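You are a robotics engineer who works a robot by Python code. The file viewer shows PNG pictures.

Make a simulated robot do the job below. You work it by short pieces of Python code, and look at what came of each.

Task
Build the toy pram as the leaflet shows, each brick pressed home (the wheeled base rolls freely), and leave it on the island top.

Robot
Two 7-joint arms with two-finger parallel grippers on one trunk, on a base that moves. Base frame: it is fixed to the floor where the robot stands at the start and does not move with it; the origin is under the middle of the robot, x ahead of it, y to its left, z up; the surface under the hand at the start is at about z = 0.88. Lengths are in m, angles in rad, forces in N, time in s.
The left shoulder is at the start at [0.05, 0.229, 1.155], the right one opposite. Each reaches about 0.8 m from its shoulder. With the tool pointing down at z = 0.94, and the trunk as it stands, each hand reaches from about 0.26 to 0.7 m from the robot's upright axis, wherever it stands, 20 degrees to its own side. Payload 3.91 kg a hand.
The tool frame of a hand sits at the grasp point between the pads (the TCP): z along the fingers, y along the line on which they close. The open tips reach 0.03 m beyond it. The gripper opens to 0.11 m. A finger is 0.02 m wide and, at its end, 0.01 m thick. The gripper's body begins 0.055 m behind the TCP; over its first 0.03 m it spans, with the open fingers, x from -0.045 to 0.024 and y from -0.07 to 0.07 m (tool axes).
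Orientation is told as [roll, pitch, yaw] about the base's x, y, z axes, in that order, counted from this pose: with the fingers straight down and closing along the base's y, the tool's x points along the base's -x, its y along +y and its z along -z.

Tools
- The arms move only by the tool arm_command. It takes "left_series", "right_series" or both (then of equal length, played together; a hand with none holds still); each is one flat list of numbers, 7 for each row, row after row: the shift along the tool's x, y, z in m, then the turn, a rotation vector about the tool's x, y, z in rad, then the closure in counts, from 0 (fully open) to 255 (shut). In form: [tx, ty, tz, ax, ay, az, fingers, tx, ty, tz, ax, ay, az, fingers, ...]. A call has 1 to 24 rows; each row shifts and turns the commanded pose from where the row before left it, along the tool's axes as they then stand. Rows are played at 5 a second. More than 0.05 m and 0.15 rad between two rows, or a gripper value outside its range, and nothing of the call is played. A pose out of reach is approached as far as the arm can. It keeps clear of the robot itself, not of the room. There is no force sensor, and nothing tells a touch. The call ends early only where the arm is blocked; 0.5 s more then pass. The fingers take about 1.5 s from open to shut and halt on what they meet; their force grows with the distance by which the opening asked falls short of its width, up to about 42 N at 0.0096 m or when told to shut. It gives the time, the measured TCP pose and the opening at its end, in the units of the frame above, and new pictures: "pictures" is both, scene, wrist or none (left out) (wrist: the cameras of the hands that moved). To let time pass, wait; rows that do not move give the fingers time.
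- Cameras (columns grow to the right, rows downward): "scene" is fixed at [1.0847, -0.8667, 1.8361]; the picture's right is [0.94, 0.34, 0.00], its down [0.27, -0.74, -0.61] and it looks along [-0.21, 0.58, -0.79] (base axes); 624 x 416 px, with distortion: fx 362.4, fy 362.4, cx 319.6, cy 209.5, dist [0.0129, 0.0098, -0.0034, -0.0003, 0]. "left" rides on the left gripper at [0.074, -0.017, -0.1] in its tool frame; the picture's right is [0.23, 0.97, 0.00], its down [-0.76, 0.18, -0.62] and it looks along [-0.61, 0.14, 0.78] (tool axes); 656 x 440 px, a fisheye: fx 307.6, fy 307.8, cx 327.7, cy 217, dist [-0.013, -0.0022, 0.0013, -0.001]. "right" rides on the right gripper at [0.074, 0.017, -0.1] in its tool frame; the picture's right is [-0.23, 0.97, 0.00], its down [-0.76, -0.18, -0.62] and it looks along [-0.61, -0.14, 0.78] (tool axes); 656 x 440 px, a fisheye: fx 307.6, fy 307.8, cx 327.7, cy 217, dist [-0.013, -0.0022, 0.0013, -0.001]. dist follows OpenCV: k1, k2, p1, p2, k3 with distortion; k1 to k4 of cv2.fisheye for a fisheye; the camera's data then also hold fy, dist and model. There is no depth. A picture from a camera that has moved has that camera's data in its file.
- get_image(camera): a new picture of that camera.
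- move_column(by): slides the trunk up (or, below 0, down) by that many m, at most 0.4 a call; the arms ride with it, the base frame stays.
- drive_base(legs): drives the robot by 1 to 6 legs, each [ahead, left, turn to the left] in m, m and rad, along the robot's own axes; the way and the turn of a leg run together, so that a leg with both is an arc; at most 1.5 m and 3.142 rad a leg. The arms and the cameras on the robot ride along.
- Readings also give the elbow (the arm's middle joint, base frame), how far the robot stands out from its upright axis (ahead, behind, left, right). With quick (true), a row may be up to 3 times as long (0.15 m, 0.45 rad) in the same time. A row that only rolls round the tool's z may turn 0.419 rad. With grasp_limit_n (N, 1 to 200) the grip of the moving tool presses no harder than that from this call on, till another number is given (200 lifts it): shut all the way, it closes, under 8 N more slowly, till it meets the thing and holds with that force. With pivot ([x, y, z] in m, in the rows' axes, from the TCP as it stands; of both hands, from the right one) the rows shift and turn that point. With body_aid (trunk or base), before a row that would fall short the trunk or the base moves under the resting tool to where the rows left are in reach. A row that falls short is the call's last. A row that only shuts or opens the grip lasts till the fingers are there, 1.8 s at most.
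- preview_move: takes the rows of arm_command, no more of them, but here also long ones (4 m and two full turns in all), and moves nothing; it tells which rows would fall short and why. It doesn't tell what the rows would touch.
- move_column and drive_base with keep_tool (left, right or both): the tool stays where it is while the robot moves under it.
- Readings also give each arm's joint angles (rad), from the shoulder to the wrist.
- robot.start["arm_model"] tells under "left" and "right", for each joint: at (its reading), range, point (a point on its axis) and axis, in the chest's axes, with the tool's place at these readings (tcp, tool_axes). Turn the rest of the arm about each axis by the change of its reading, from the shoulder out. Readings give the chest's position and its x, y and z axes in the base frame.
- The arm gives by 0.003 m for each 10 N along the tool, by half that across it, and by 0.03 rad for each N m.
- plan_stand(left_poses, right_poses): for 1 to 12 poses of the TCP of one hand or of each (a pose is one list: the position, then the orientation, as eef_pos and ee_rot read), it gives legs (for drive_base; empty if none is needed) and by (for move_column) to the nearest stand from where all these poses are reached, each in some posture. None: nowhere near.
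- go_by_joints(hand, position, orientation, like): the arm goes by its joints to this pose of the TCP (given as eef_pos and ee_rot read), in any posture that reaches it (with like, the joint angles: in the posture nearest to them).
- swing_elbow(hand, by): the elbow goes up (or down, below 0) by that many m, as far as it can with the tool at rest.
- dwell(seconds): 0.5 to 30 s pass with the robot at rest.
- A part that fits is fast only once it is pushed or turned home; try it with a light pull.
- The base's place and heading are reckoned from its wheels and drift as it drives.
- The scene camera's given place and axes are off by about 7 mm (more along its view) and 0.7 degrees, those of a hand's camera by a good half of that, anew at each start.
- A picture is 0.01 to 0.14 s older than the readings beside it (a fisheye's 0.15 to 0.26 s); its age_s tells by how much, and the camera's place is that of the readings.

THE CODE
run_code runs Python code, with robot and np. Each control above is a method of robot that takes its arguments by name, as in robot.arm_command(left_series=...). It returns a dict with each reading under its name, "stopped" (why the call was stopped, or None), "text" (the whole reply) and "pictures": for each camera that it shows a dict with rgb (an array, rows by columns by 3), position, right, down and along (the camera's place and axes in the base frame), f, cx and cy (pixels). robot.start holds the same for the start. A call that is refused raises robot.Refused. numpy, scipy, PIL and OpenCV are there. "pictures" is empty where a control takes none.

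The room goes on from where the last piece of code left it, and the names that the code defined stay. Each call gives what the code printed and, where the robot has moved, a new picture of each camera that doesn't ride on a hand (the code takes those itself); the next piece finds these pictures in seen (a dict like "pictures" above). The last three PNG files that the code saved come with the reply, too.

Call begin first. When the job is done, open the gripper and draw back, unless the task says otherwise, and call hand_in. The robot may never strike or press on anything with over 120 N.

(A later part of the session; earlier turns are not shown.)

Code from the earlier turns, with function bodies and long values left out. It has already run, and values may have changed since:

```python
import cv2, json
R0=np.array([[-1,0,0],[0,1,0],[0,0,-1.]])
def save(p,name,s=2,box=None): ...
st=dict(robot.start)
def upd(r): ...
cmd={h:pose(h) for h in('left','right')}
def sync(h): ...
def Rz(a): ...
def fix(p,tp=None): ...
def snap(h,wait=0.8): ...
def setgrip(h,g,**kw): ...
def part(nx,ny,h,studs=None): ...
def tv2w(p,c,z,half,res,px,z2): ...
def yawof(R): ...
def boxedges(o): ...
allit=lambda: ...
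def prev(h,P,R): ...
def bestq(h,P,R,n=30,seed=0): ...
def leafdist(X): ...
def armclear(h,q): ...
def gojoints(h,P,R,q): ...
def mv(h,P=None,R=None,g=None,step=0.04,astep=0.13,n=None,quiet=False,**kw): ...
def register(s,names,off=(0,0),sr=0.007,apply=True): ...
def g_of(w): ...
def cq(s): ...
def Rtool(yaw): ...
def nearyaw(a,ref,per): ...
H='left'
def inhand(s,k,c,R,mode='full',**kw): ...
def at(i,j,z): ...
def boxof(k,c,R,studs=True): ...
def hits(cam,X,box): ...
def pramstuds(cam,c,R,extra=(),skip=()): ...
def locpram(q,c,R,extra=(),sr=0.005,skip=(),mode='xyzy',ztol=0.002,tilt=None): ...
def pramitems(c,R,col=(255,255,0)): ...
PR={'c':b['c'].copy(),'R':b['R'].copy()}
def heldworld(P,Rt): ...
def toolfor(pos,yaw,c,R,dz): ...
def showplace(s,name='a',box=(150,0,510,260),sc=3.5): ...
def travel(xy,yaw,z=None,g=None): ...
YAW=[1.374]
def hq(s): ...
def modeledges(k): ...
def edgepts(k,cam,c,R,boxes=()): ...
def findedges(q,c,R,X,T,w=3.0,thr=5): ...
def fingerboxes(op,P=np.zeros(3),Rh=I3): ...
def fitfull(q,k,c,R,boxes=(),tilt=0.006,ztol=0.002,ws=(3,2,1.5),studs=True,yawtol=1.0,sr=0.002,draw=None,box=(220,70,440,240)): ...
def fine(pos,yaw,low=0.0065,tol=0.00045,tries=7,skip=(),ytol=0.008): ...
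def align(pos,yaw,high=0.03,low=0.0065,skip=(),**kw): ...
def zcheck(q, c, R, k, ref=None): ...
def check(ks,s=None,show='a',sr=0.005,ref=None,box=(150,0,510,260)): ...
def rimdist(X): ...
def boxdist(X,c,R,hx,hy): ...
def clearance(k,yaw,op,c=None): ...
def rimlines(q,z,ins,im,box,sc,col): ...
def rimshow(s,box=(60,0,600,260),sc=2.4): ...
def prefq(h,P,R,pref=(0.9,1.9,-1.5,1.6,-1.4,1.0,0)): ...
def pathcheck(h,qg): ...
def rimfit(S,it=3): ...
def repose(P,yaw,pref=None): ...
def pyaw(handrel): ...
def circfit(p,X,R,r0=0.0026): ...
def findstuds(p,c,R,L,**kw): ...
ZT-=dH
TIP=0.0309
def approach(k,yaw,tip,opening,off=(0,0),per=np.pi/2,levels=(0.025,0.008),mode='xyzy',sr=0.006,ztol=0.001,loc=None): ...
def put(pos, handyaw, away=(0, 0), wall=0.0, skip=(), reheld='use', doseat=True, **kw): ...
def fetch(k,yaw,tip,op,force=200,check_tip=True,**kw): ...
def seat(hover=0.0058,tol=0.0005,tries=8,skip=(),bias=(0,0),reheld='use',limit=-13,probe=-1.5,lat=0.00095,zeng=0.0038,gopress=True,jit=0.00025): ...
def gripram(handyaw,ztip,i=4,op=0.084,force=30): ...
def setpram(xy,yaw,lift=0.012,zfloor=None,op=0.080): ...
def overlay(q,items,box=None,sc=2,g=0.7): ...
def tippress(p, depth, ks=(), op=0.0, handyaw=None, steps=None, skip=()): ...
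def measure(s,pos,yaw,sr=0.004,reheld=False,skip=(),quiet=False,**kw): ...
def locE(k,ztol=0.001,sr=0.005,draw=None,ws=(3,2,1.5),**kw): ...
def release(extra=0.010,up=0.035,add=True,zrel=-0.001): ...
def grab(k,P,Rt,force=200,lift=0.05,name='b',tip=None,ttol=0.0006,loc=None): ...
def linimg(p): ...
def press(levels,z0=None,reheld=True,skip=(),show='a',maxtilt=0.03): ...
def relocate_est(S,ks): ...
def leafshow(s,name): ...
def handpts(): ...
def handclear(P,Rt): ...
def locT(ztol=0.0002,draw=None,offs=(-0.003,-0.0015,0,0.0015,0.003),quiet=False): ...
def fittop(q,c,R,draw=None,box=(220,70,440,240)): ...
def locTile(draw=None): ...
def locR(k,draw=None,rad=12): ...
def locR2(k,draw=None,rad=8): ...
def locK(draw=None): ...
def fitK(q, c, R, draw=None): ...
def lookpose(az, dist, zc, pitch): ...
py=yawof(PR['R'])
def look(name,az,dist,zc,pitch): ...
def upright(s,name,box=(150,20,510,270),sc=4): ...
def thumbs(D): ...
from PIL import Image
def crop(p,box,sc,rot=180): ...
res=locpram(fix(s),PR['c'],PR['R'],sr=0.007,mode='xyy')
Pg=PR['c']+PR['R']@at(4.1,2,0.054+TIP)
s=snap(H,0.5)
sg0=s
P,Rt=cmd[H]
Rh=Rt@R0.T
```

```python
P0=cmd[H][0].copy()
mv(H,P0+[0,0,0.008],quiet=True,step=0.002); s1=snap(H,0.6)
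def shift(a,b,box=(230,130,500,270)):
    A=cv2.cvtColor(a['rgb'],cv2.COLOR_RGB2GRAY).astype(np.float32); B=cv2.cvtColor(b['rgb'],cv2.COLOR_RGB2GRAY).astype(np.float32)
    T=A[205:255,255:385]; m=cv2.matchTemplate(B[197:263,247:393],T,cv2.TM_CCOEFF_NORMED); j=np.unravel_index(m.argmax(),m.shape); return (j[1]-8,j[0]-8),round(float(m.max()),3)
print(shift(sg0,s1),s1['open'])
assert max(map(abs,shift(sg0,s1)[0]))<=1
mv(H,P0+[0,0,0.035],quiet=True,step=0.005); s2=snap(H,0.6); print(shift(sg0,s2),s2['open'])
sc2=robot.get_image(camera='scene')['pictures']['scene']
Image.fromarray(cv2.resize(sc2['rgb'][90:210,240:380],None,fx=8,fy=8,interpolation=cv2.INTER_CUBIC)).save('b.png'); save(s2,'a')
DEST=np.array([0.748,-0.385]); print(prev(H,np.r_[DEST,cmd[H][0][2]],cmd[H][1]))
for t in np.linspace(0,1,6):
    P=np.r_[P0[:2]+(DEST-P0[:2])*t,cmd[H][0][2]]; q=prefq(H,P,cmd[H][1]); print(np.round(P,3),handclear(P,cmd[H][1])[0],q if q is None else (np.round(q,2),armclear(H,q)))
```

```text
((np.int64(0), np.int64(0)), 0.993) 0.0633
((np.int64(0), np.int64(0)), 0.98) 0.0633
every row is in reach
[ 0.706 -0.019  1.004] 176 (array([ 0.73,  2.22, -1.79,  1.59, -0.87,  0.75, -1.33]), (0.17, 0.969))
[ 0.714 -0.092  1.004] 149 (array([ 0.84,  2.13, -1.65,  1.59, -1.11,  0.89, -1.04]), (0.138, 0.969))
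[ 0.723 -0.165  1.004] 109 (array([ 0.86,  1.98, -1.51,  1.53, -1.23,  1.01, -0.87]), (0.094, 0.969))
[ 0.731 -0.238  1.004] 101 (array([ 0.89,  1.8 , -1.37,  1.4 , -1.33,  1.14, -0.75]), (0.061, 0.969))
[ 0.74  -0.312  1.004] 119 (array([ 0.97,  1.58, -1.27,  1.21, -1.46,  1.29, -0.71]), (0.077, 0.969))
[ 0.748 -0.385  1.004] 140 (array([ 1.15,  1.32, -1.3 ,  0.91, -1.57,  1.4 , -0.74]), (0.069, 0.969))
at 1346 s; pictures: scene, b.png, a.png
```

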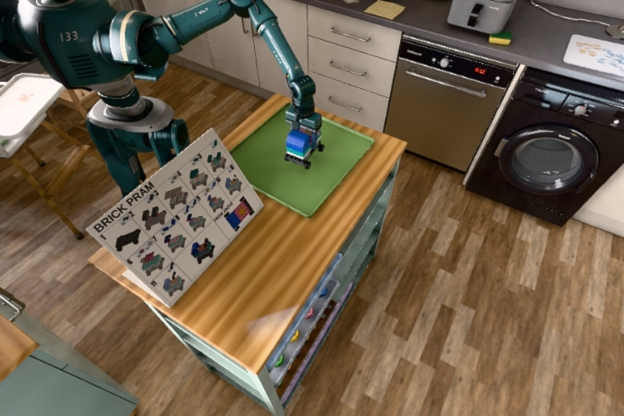

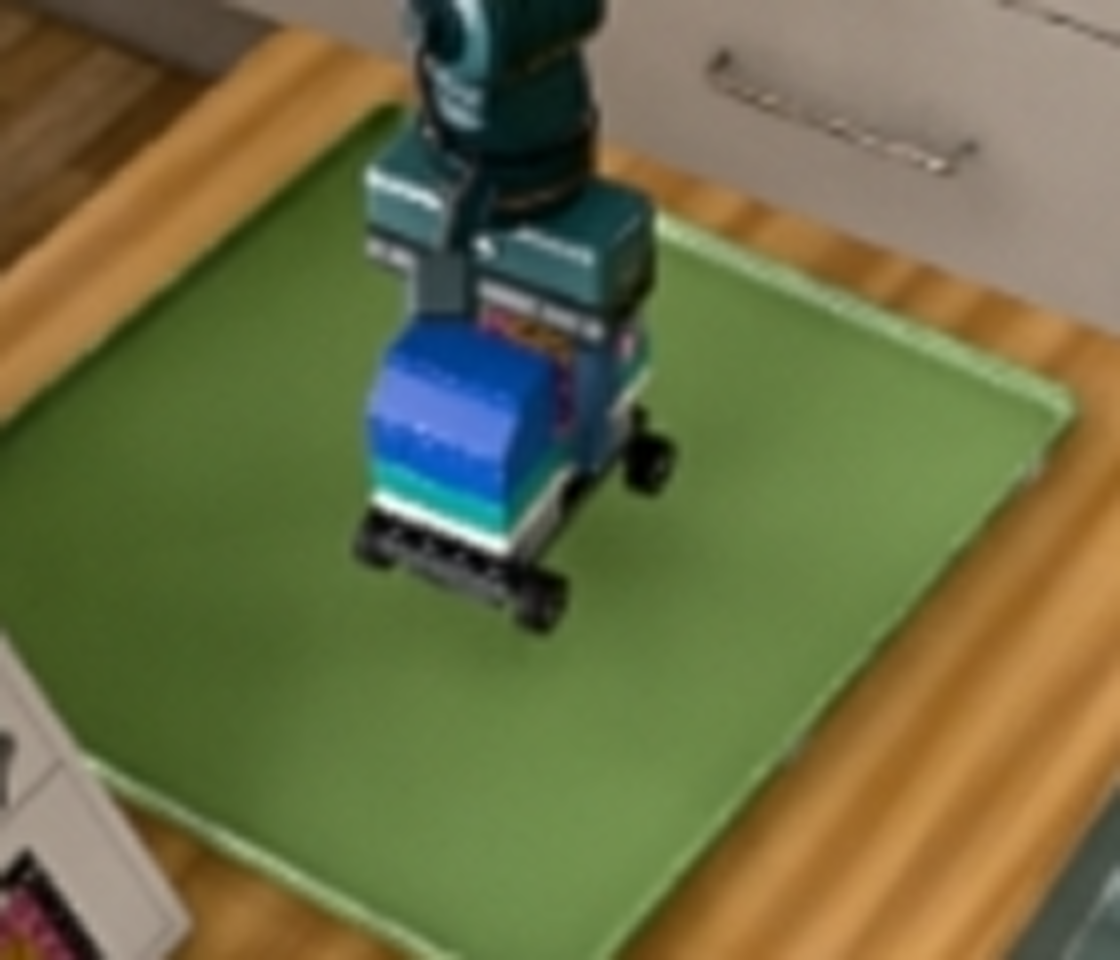

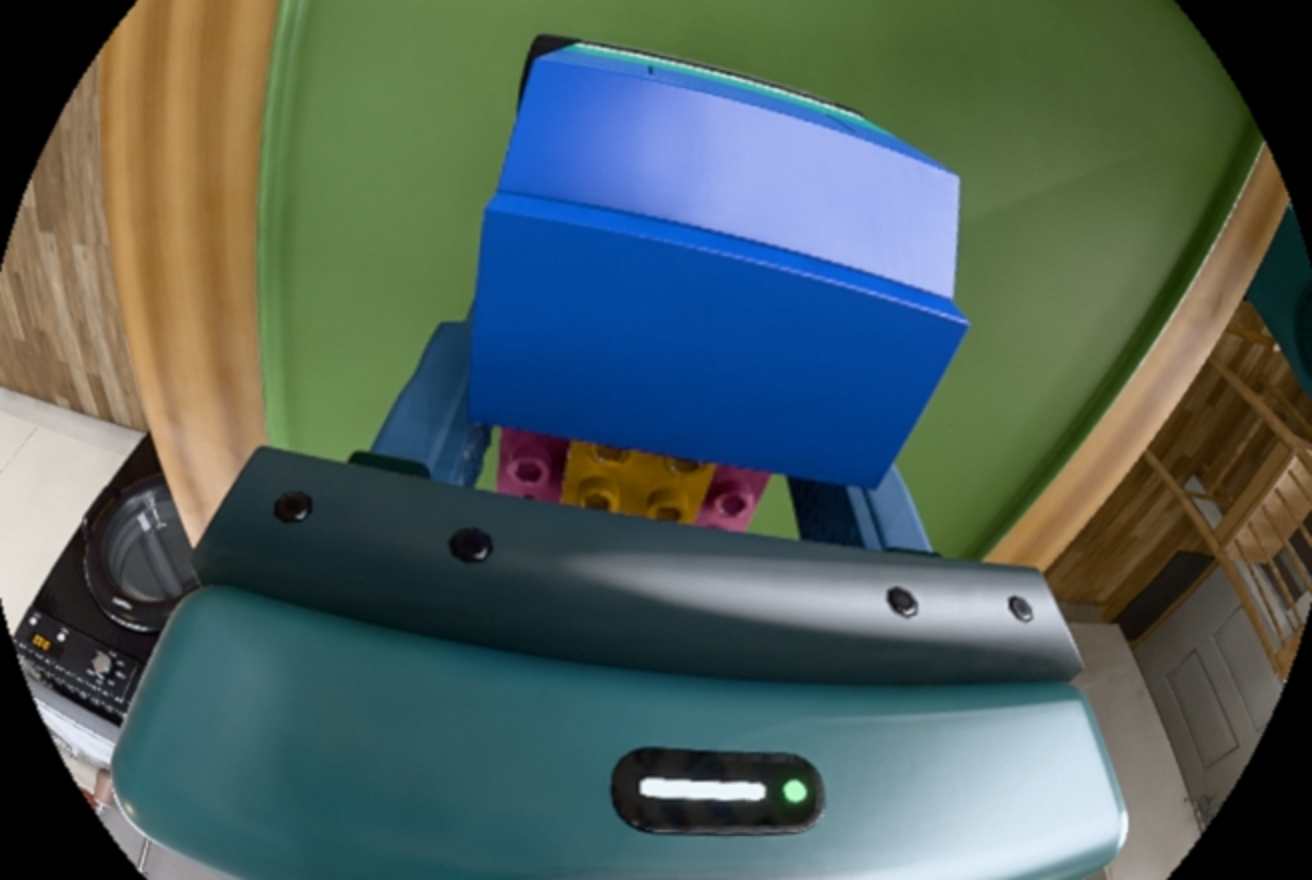

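```python
z=cmd[H][0][2]
for xy in ((0.745,-0.13),(0.758,-0.26),(0.75,-0.385)):
    mv(H,np.r_[xy,z],quiet=True,step=0.012); print(st['left_eef_pos'],st['left_joint angles'],armclear(H,st['left_joint angles']),st['left_opening'])
s3=snap(H,0.6); print(shift(sg0,s3)); save(s3,'a')
```

```text
[0.7473, -0.1281, 1.0016] [0.984, 1.998, -1.625, 1.417, -1.203, 1.042, -1.011] (0.137, 0.968) 0.0633
[0.7586, -0.2596, 1.0027] [0.948, 1.686, -1.351, 1.21, -1.356, 1.225, -0.827] (0.085, 0.969) 0.0633
[0.7509, -0.3841, 1.0041] [1.096, 1.304, -1.204, 0.878, -1.604, 1.424, -0.768] (0.064, 0.97) 0.0633
((np.int64(0), np.int64(0)), 0.908)
at 1354 s; pictures: scene, a.png
```

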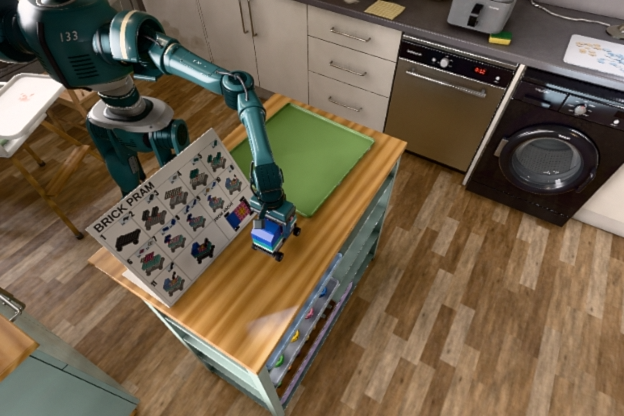

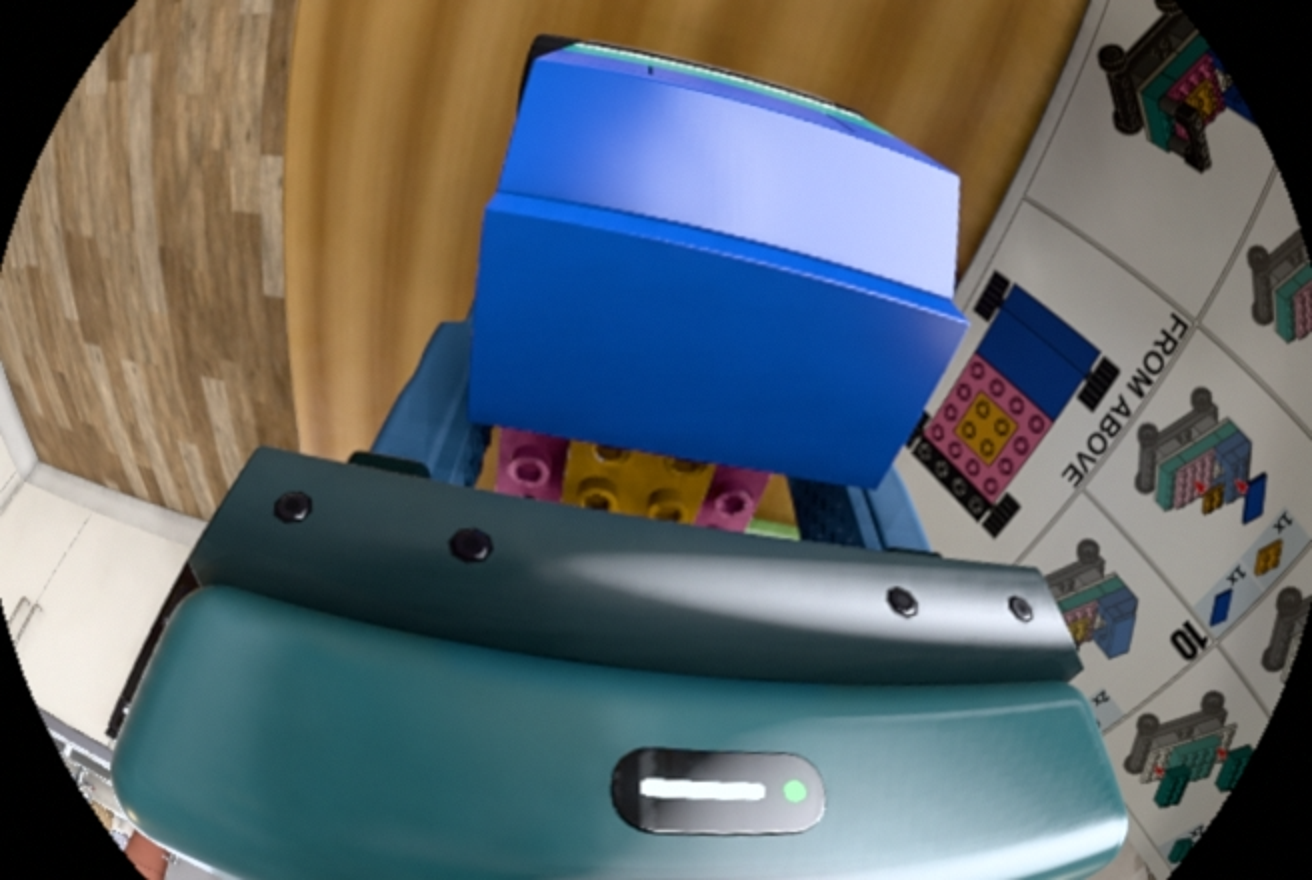

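```python
xy=cmd[H][0][:2].copy()
mv(H,np.r_[xy,0.972],quiet=True,step=0.004); print(armclear(H,st['left_joint angles']))
for zc in (0.969,0.9675,0.966,0.9645,0.963,0.9615):
    mv(H,np.r_[xy,zc],quiet=True,step=0.0015); s4=snap(H,0.5); print(zc,round(s4['tool'][0][2],4),round((s4['tool'][0][2]-zc)*1000,1),shift(s3,s4))
    if s4['tool'][0][2]-zc>0.0028: break
```

```text
(0.054, 0.938)
0.969 0.9687 -0.3 ((np.int64(0), np.int64(0)), 0.967)
0.9675 0.9682 0.7 ((np.int64(0), np.int64(0)), 0.965)
0.966 0.9653 -0.7 ((np.int64(0), np.int64(0)), 0.96)
0.9645 0.9646 0.1 ((np.int64(0), np.int64(0)), 0.953)
0.963 0.9642 1.2 ((np.int64(0), np.int64(0)), 0.954)
0.9615 0.9642 2.7 ((np.int64(0), np.int64(0)), 0.954)
at 1363 s; pictures: scene
```

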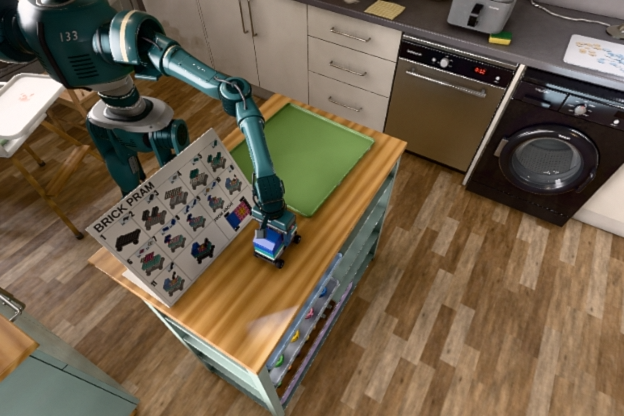

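```python
mv(H,np.r_[xy,0.9635],quiet=True,step=0.001); snap(H,0.5)
setgrip(H,g_of(0.070)); setgrip(H,g_of(0.10)); s5=snap(H,0.6); print(s5['open'],shift(s4,s5))
mv(H,np.r_[xy,0.985],quiet=True,step=0.005); mv(H,np.r_[xy+[0.002,0.012],1.065],quiet=True,step=0.01)
print(st['left_joint angles'],armclear(H,st['left_joint angles']))
ZI=0.9642-0.08385; ch,Rh_=PR['inhand']; Rh=cmd[H][1]@R0.T
c=np.r_[xy,0]+Rh@ch; c[2]=ZI; PR.update(c=c,R=Rh@Rh_)
s6=snap(H,0.8); res=locpram(fix(s6),PR['c'],PR['R'],sr=0.005,mode='full',ztol=0.002,tilt=0.01); print(np.round(res[0],4),yawof(res[1]),res[1][2,:2],len(res[2]),np.median(res[3]))
save(overlay(fix(s6),pramitems(res[0],res[1]),(150,0,510,280),3.5),'a',1)
upd(robot.dwell(seconds=8)); s7=snap(H,0.5); res2=locpram(fix(s7),res[0],Rz(yawof(res[1])),sr=0.004,mode='full',ztol=0.002,tilt=0.01); print('after 8 s',np.round((res2[0]-res[0])*1000,2),shift(s6,s7))
```

```text
0.1006 ((np.int64(0), np.int64(-2)), 0.897)
[1.189, 1.379, -1.145, 0.962, -1.658, 1.573, -0.752] (0.083, 1.03)
[ 0.7505 -0.3856  0.879 ] 1.398506776098804 [ 0.0034 -0.0003] 16 0.2435165516670333
after 8 s [ 0.13 -0.21  0.72] ((np.int64(0), np.int64(0)), 0.996)
at 1379 s; pictures: scene, a.png
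```

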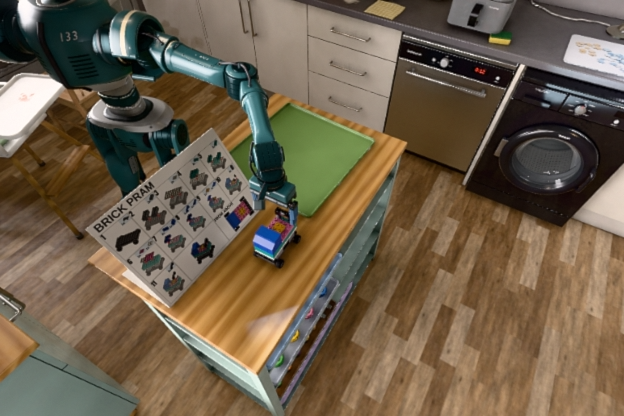

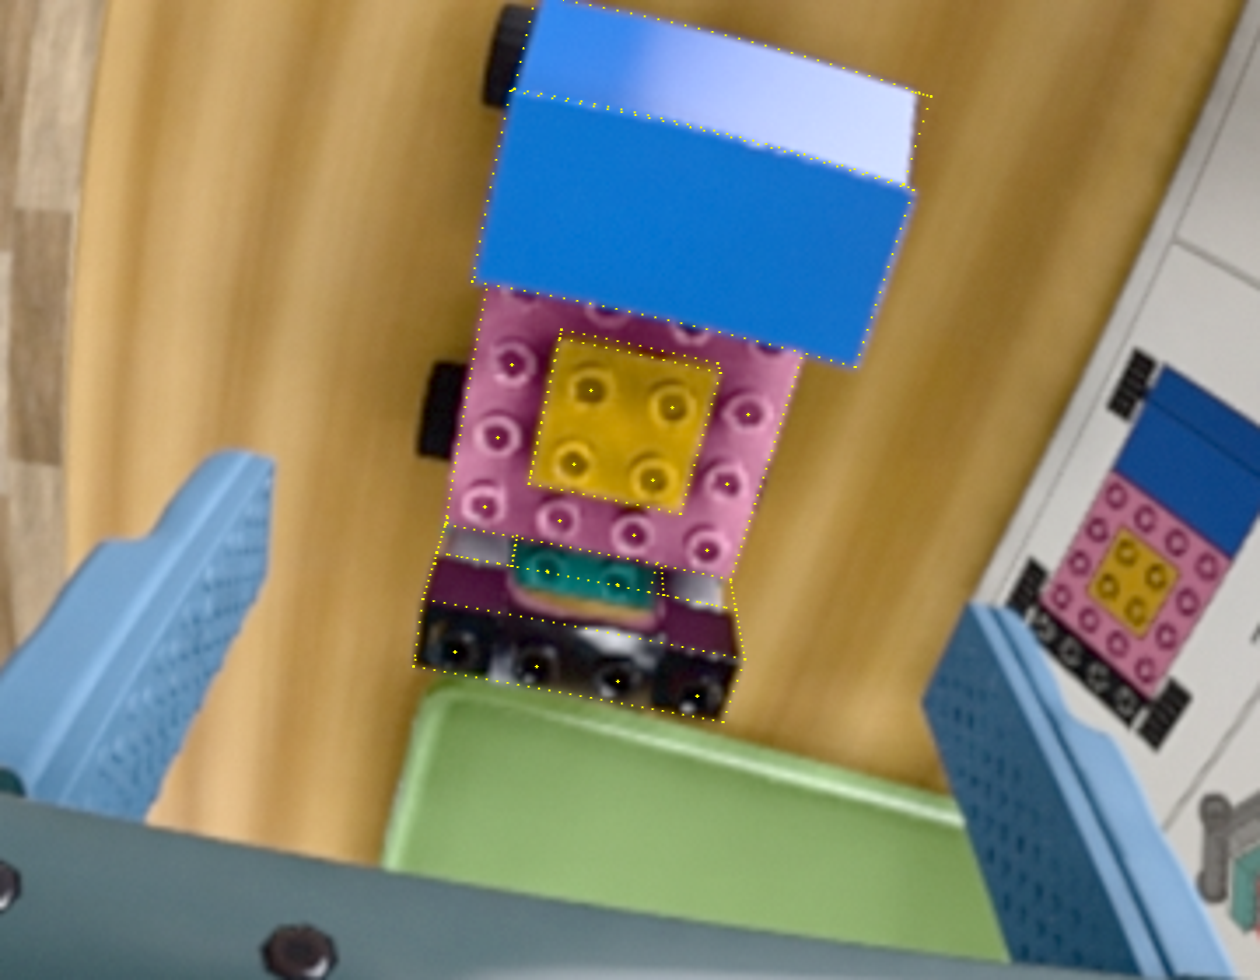

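```python
PR.update(c=res2[0].copy(),R=Rz(yawof(res2[1])))
mv(H,np.array([0.76,-0.30,1.09]),g=0,quiet=True,step=0.015)
mv(H,np.array([0.77,-0.22,1.09]),quiet=True,step=0.02)
az=yawof(PR['R'])+np.pi
P,Rt=lookpose(az,0.235,1.075,0.45); print(P,handclear(P,Rt)); q=prefq(H,P,Rt); print(q if q is None else (np.round(q,2),armclear(H,q)))
travel([0.77,-0.18],az,z=1.09); print(st['left_joint angles'],armclear(H,st['left_joint angles']))
mv(H,P+[0,0,0.03],Rt,quiet=True,step=0.015,astep=0.1); mv(H,P,Rt,quiet=True,step=0.012); s8=snap(H,0.8); upright(s8,'a')
mv(H,np.array([0.77,-0.18,1.09]),Rtool(az),quiet=True,step=0.015,astep=0.1)
travel([0.66,-0.02],2.5,z=1.13); print(st['left_eef_pos'],st['left_opening'],st['right_eef_pos'],st['right_opening'])
upd(robot.dwell(seconds=5))
e=robot.get_image(camera='scene')['pictures']['scene']['rgb']; b=robot.start['pictures']['scene']['rgb']
Image.fromarray(cv2.resize(np.hstack([b[60:400,60:440],e[60:400,60:440]]),None,fx=2,fy=2,interpolation=cv2.INTER_CUBIC)).save('b.png')
```

```text
[ 0.7888 -0.2657  1.0171] (162, 94)
(array([ 0.88,  1.74, -1.44,  1.03, -0.7 ,  1.01,  1.82]), (0.118, 0.984))
[1.103, 1.923, -1.351, 1.295, -1.358, 1.4, 2.199] (0.149, 1.053)
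[0.6596, -0.02, 1.132] 0.11 [-0.1485, -0.4287, 1.289] 0.1098
at 1404 s; pictures: scene, a.png, b.png
```

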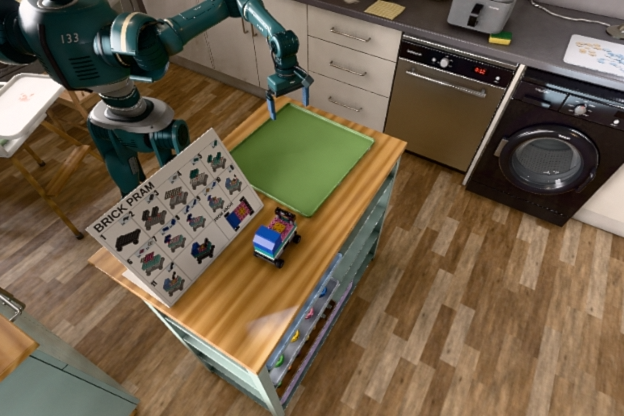

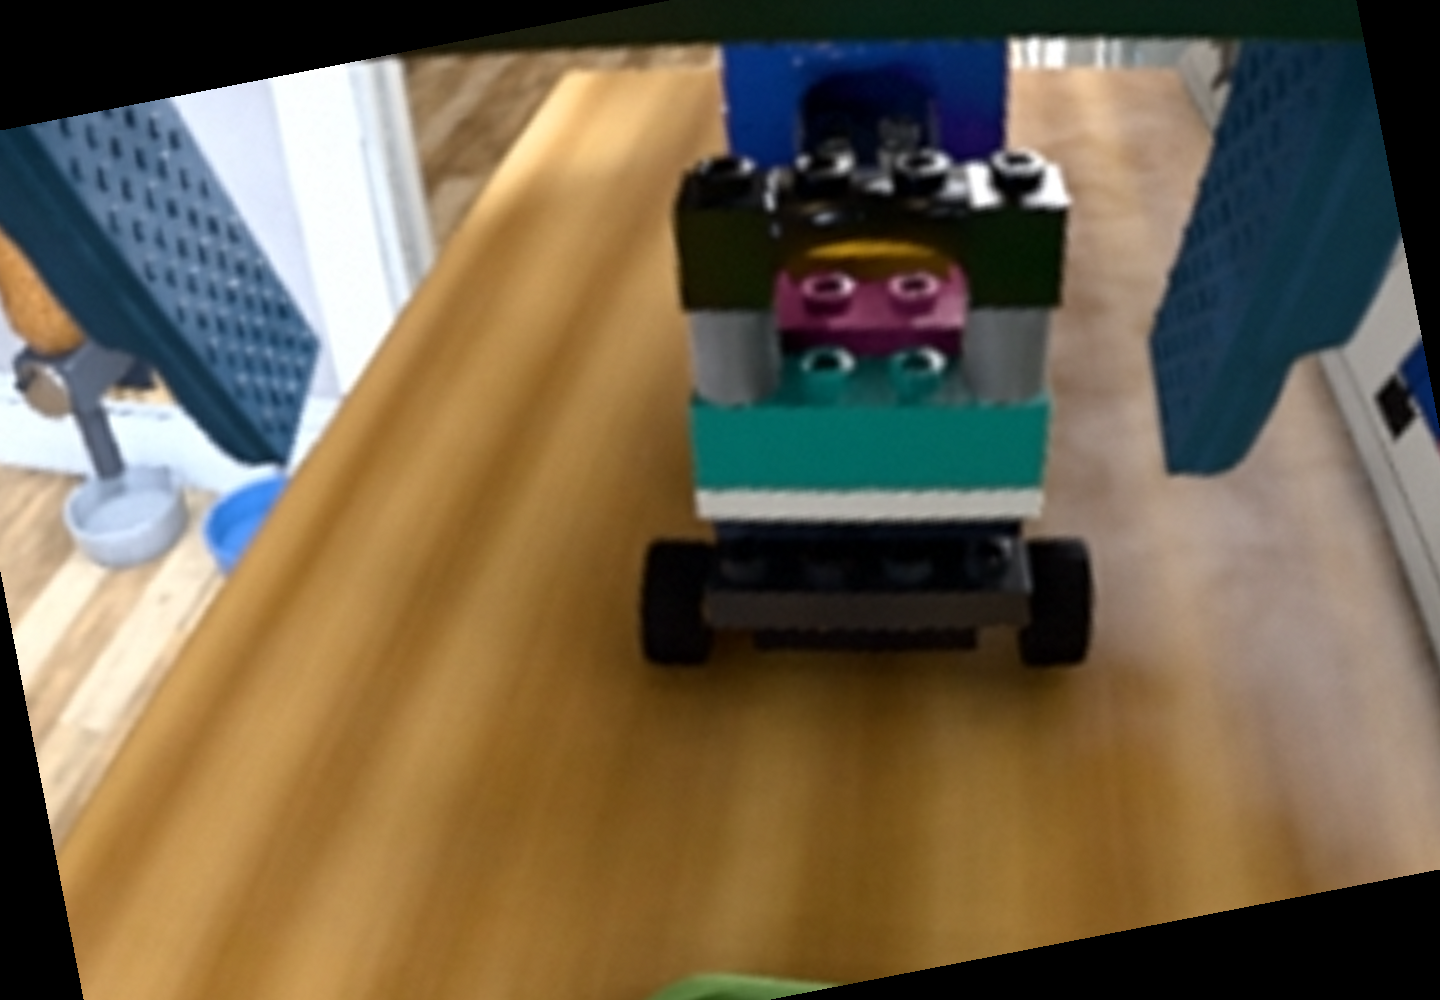

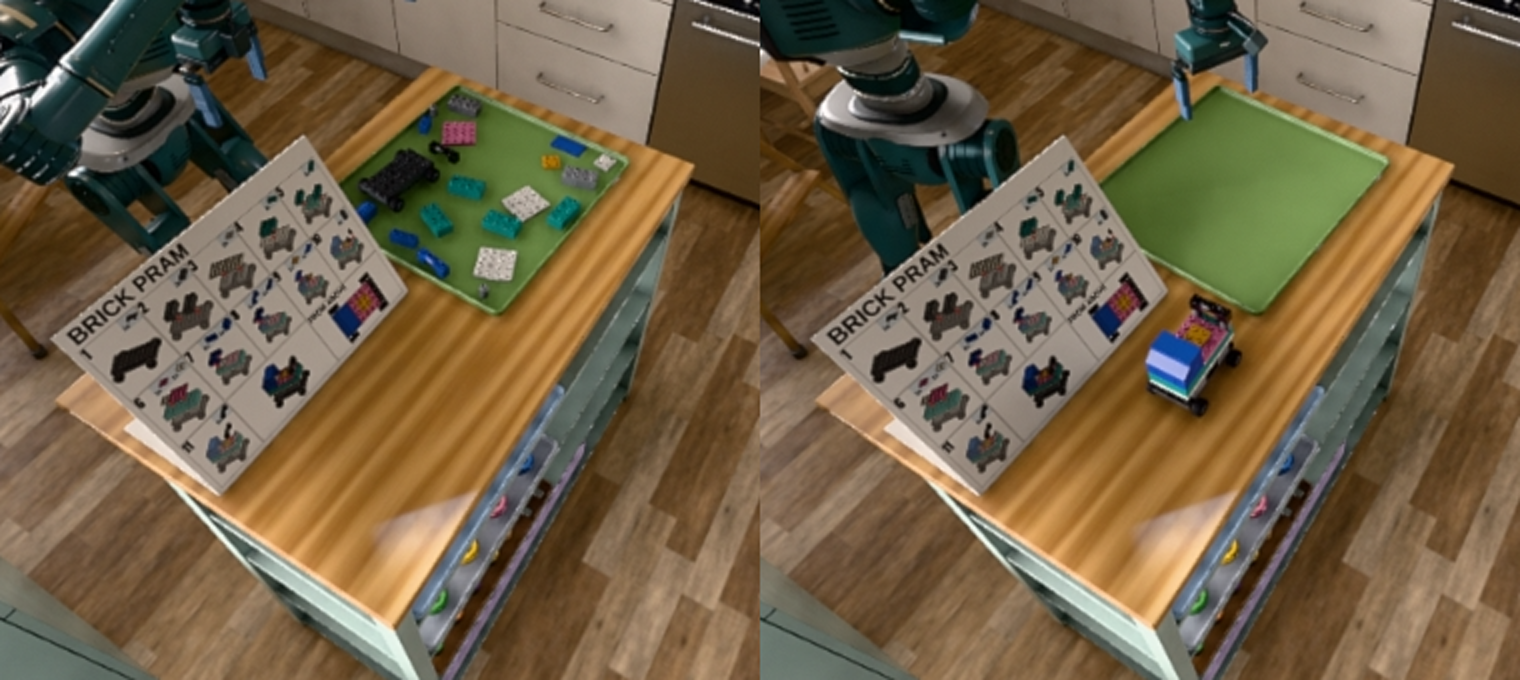

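Request:
hand_in()

```text
Handed in.
```

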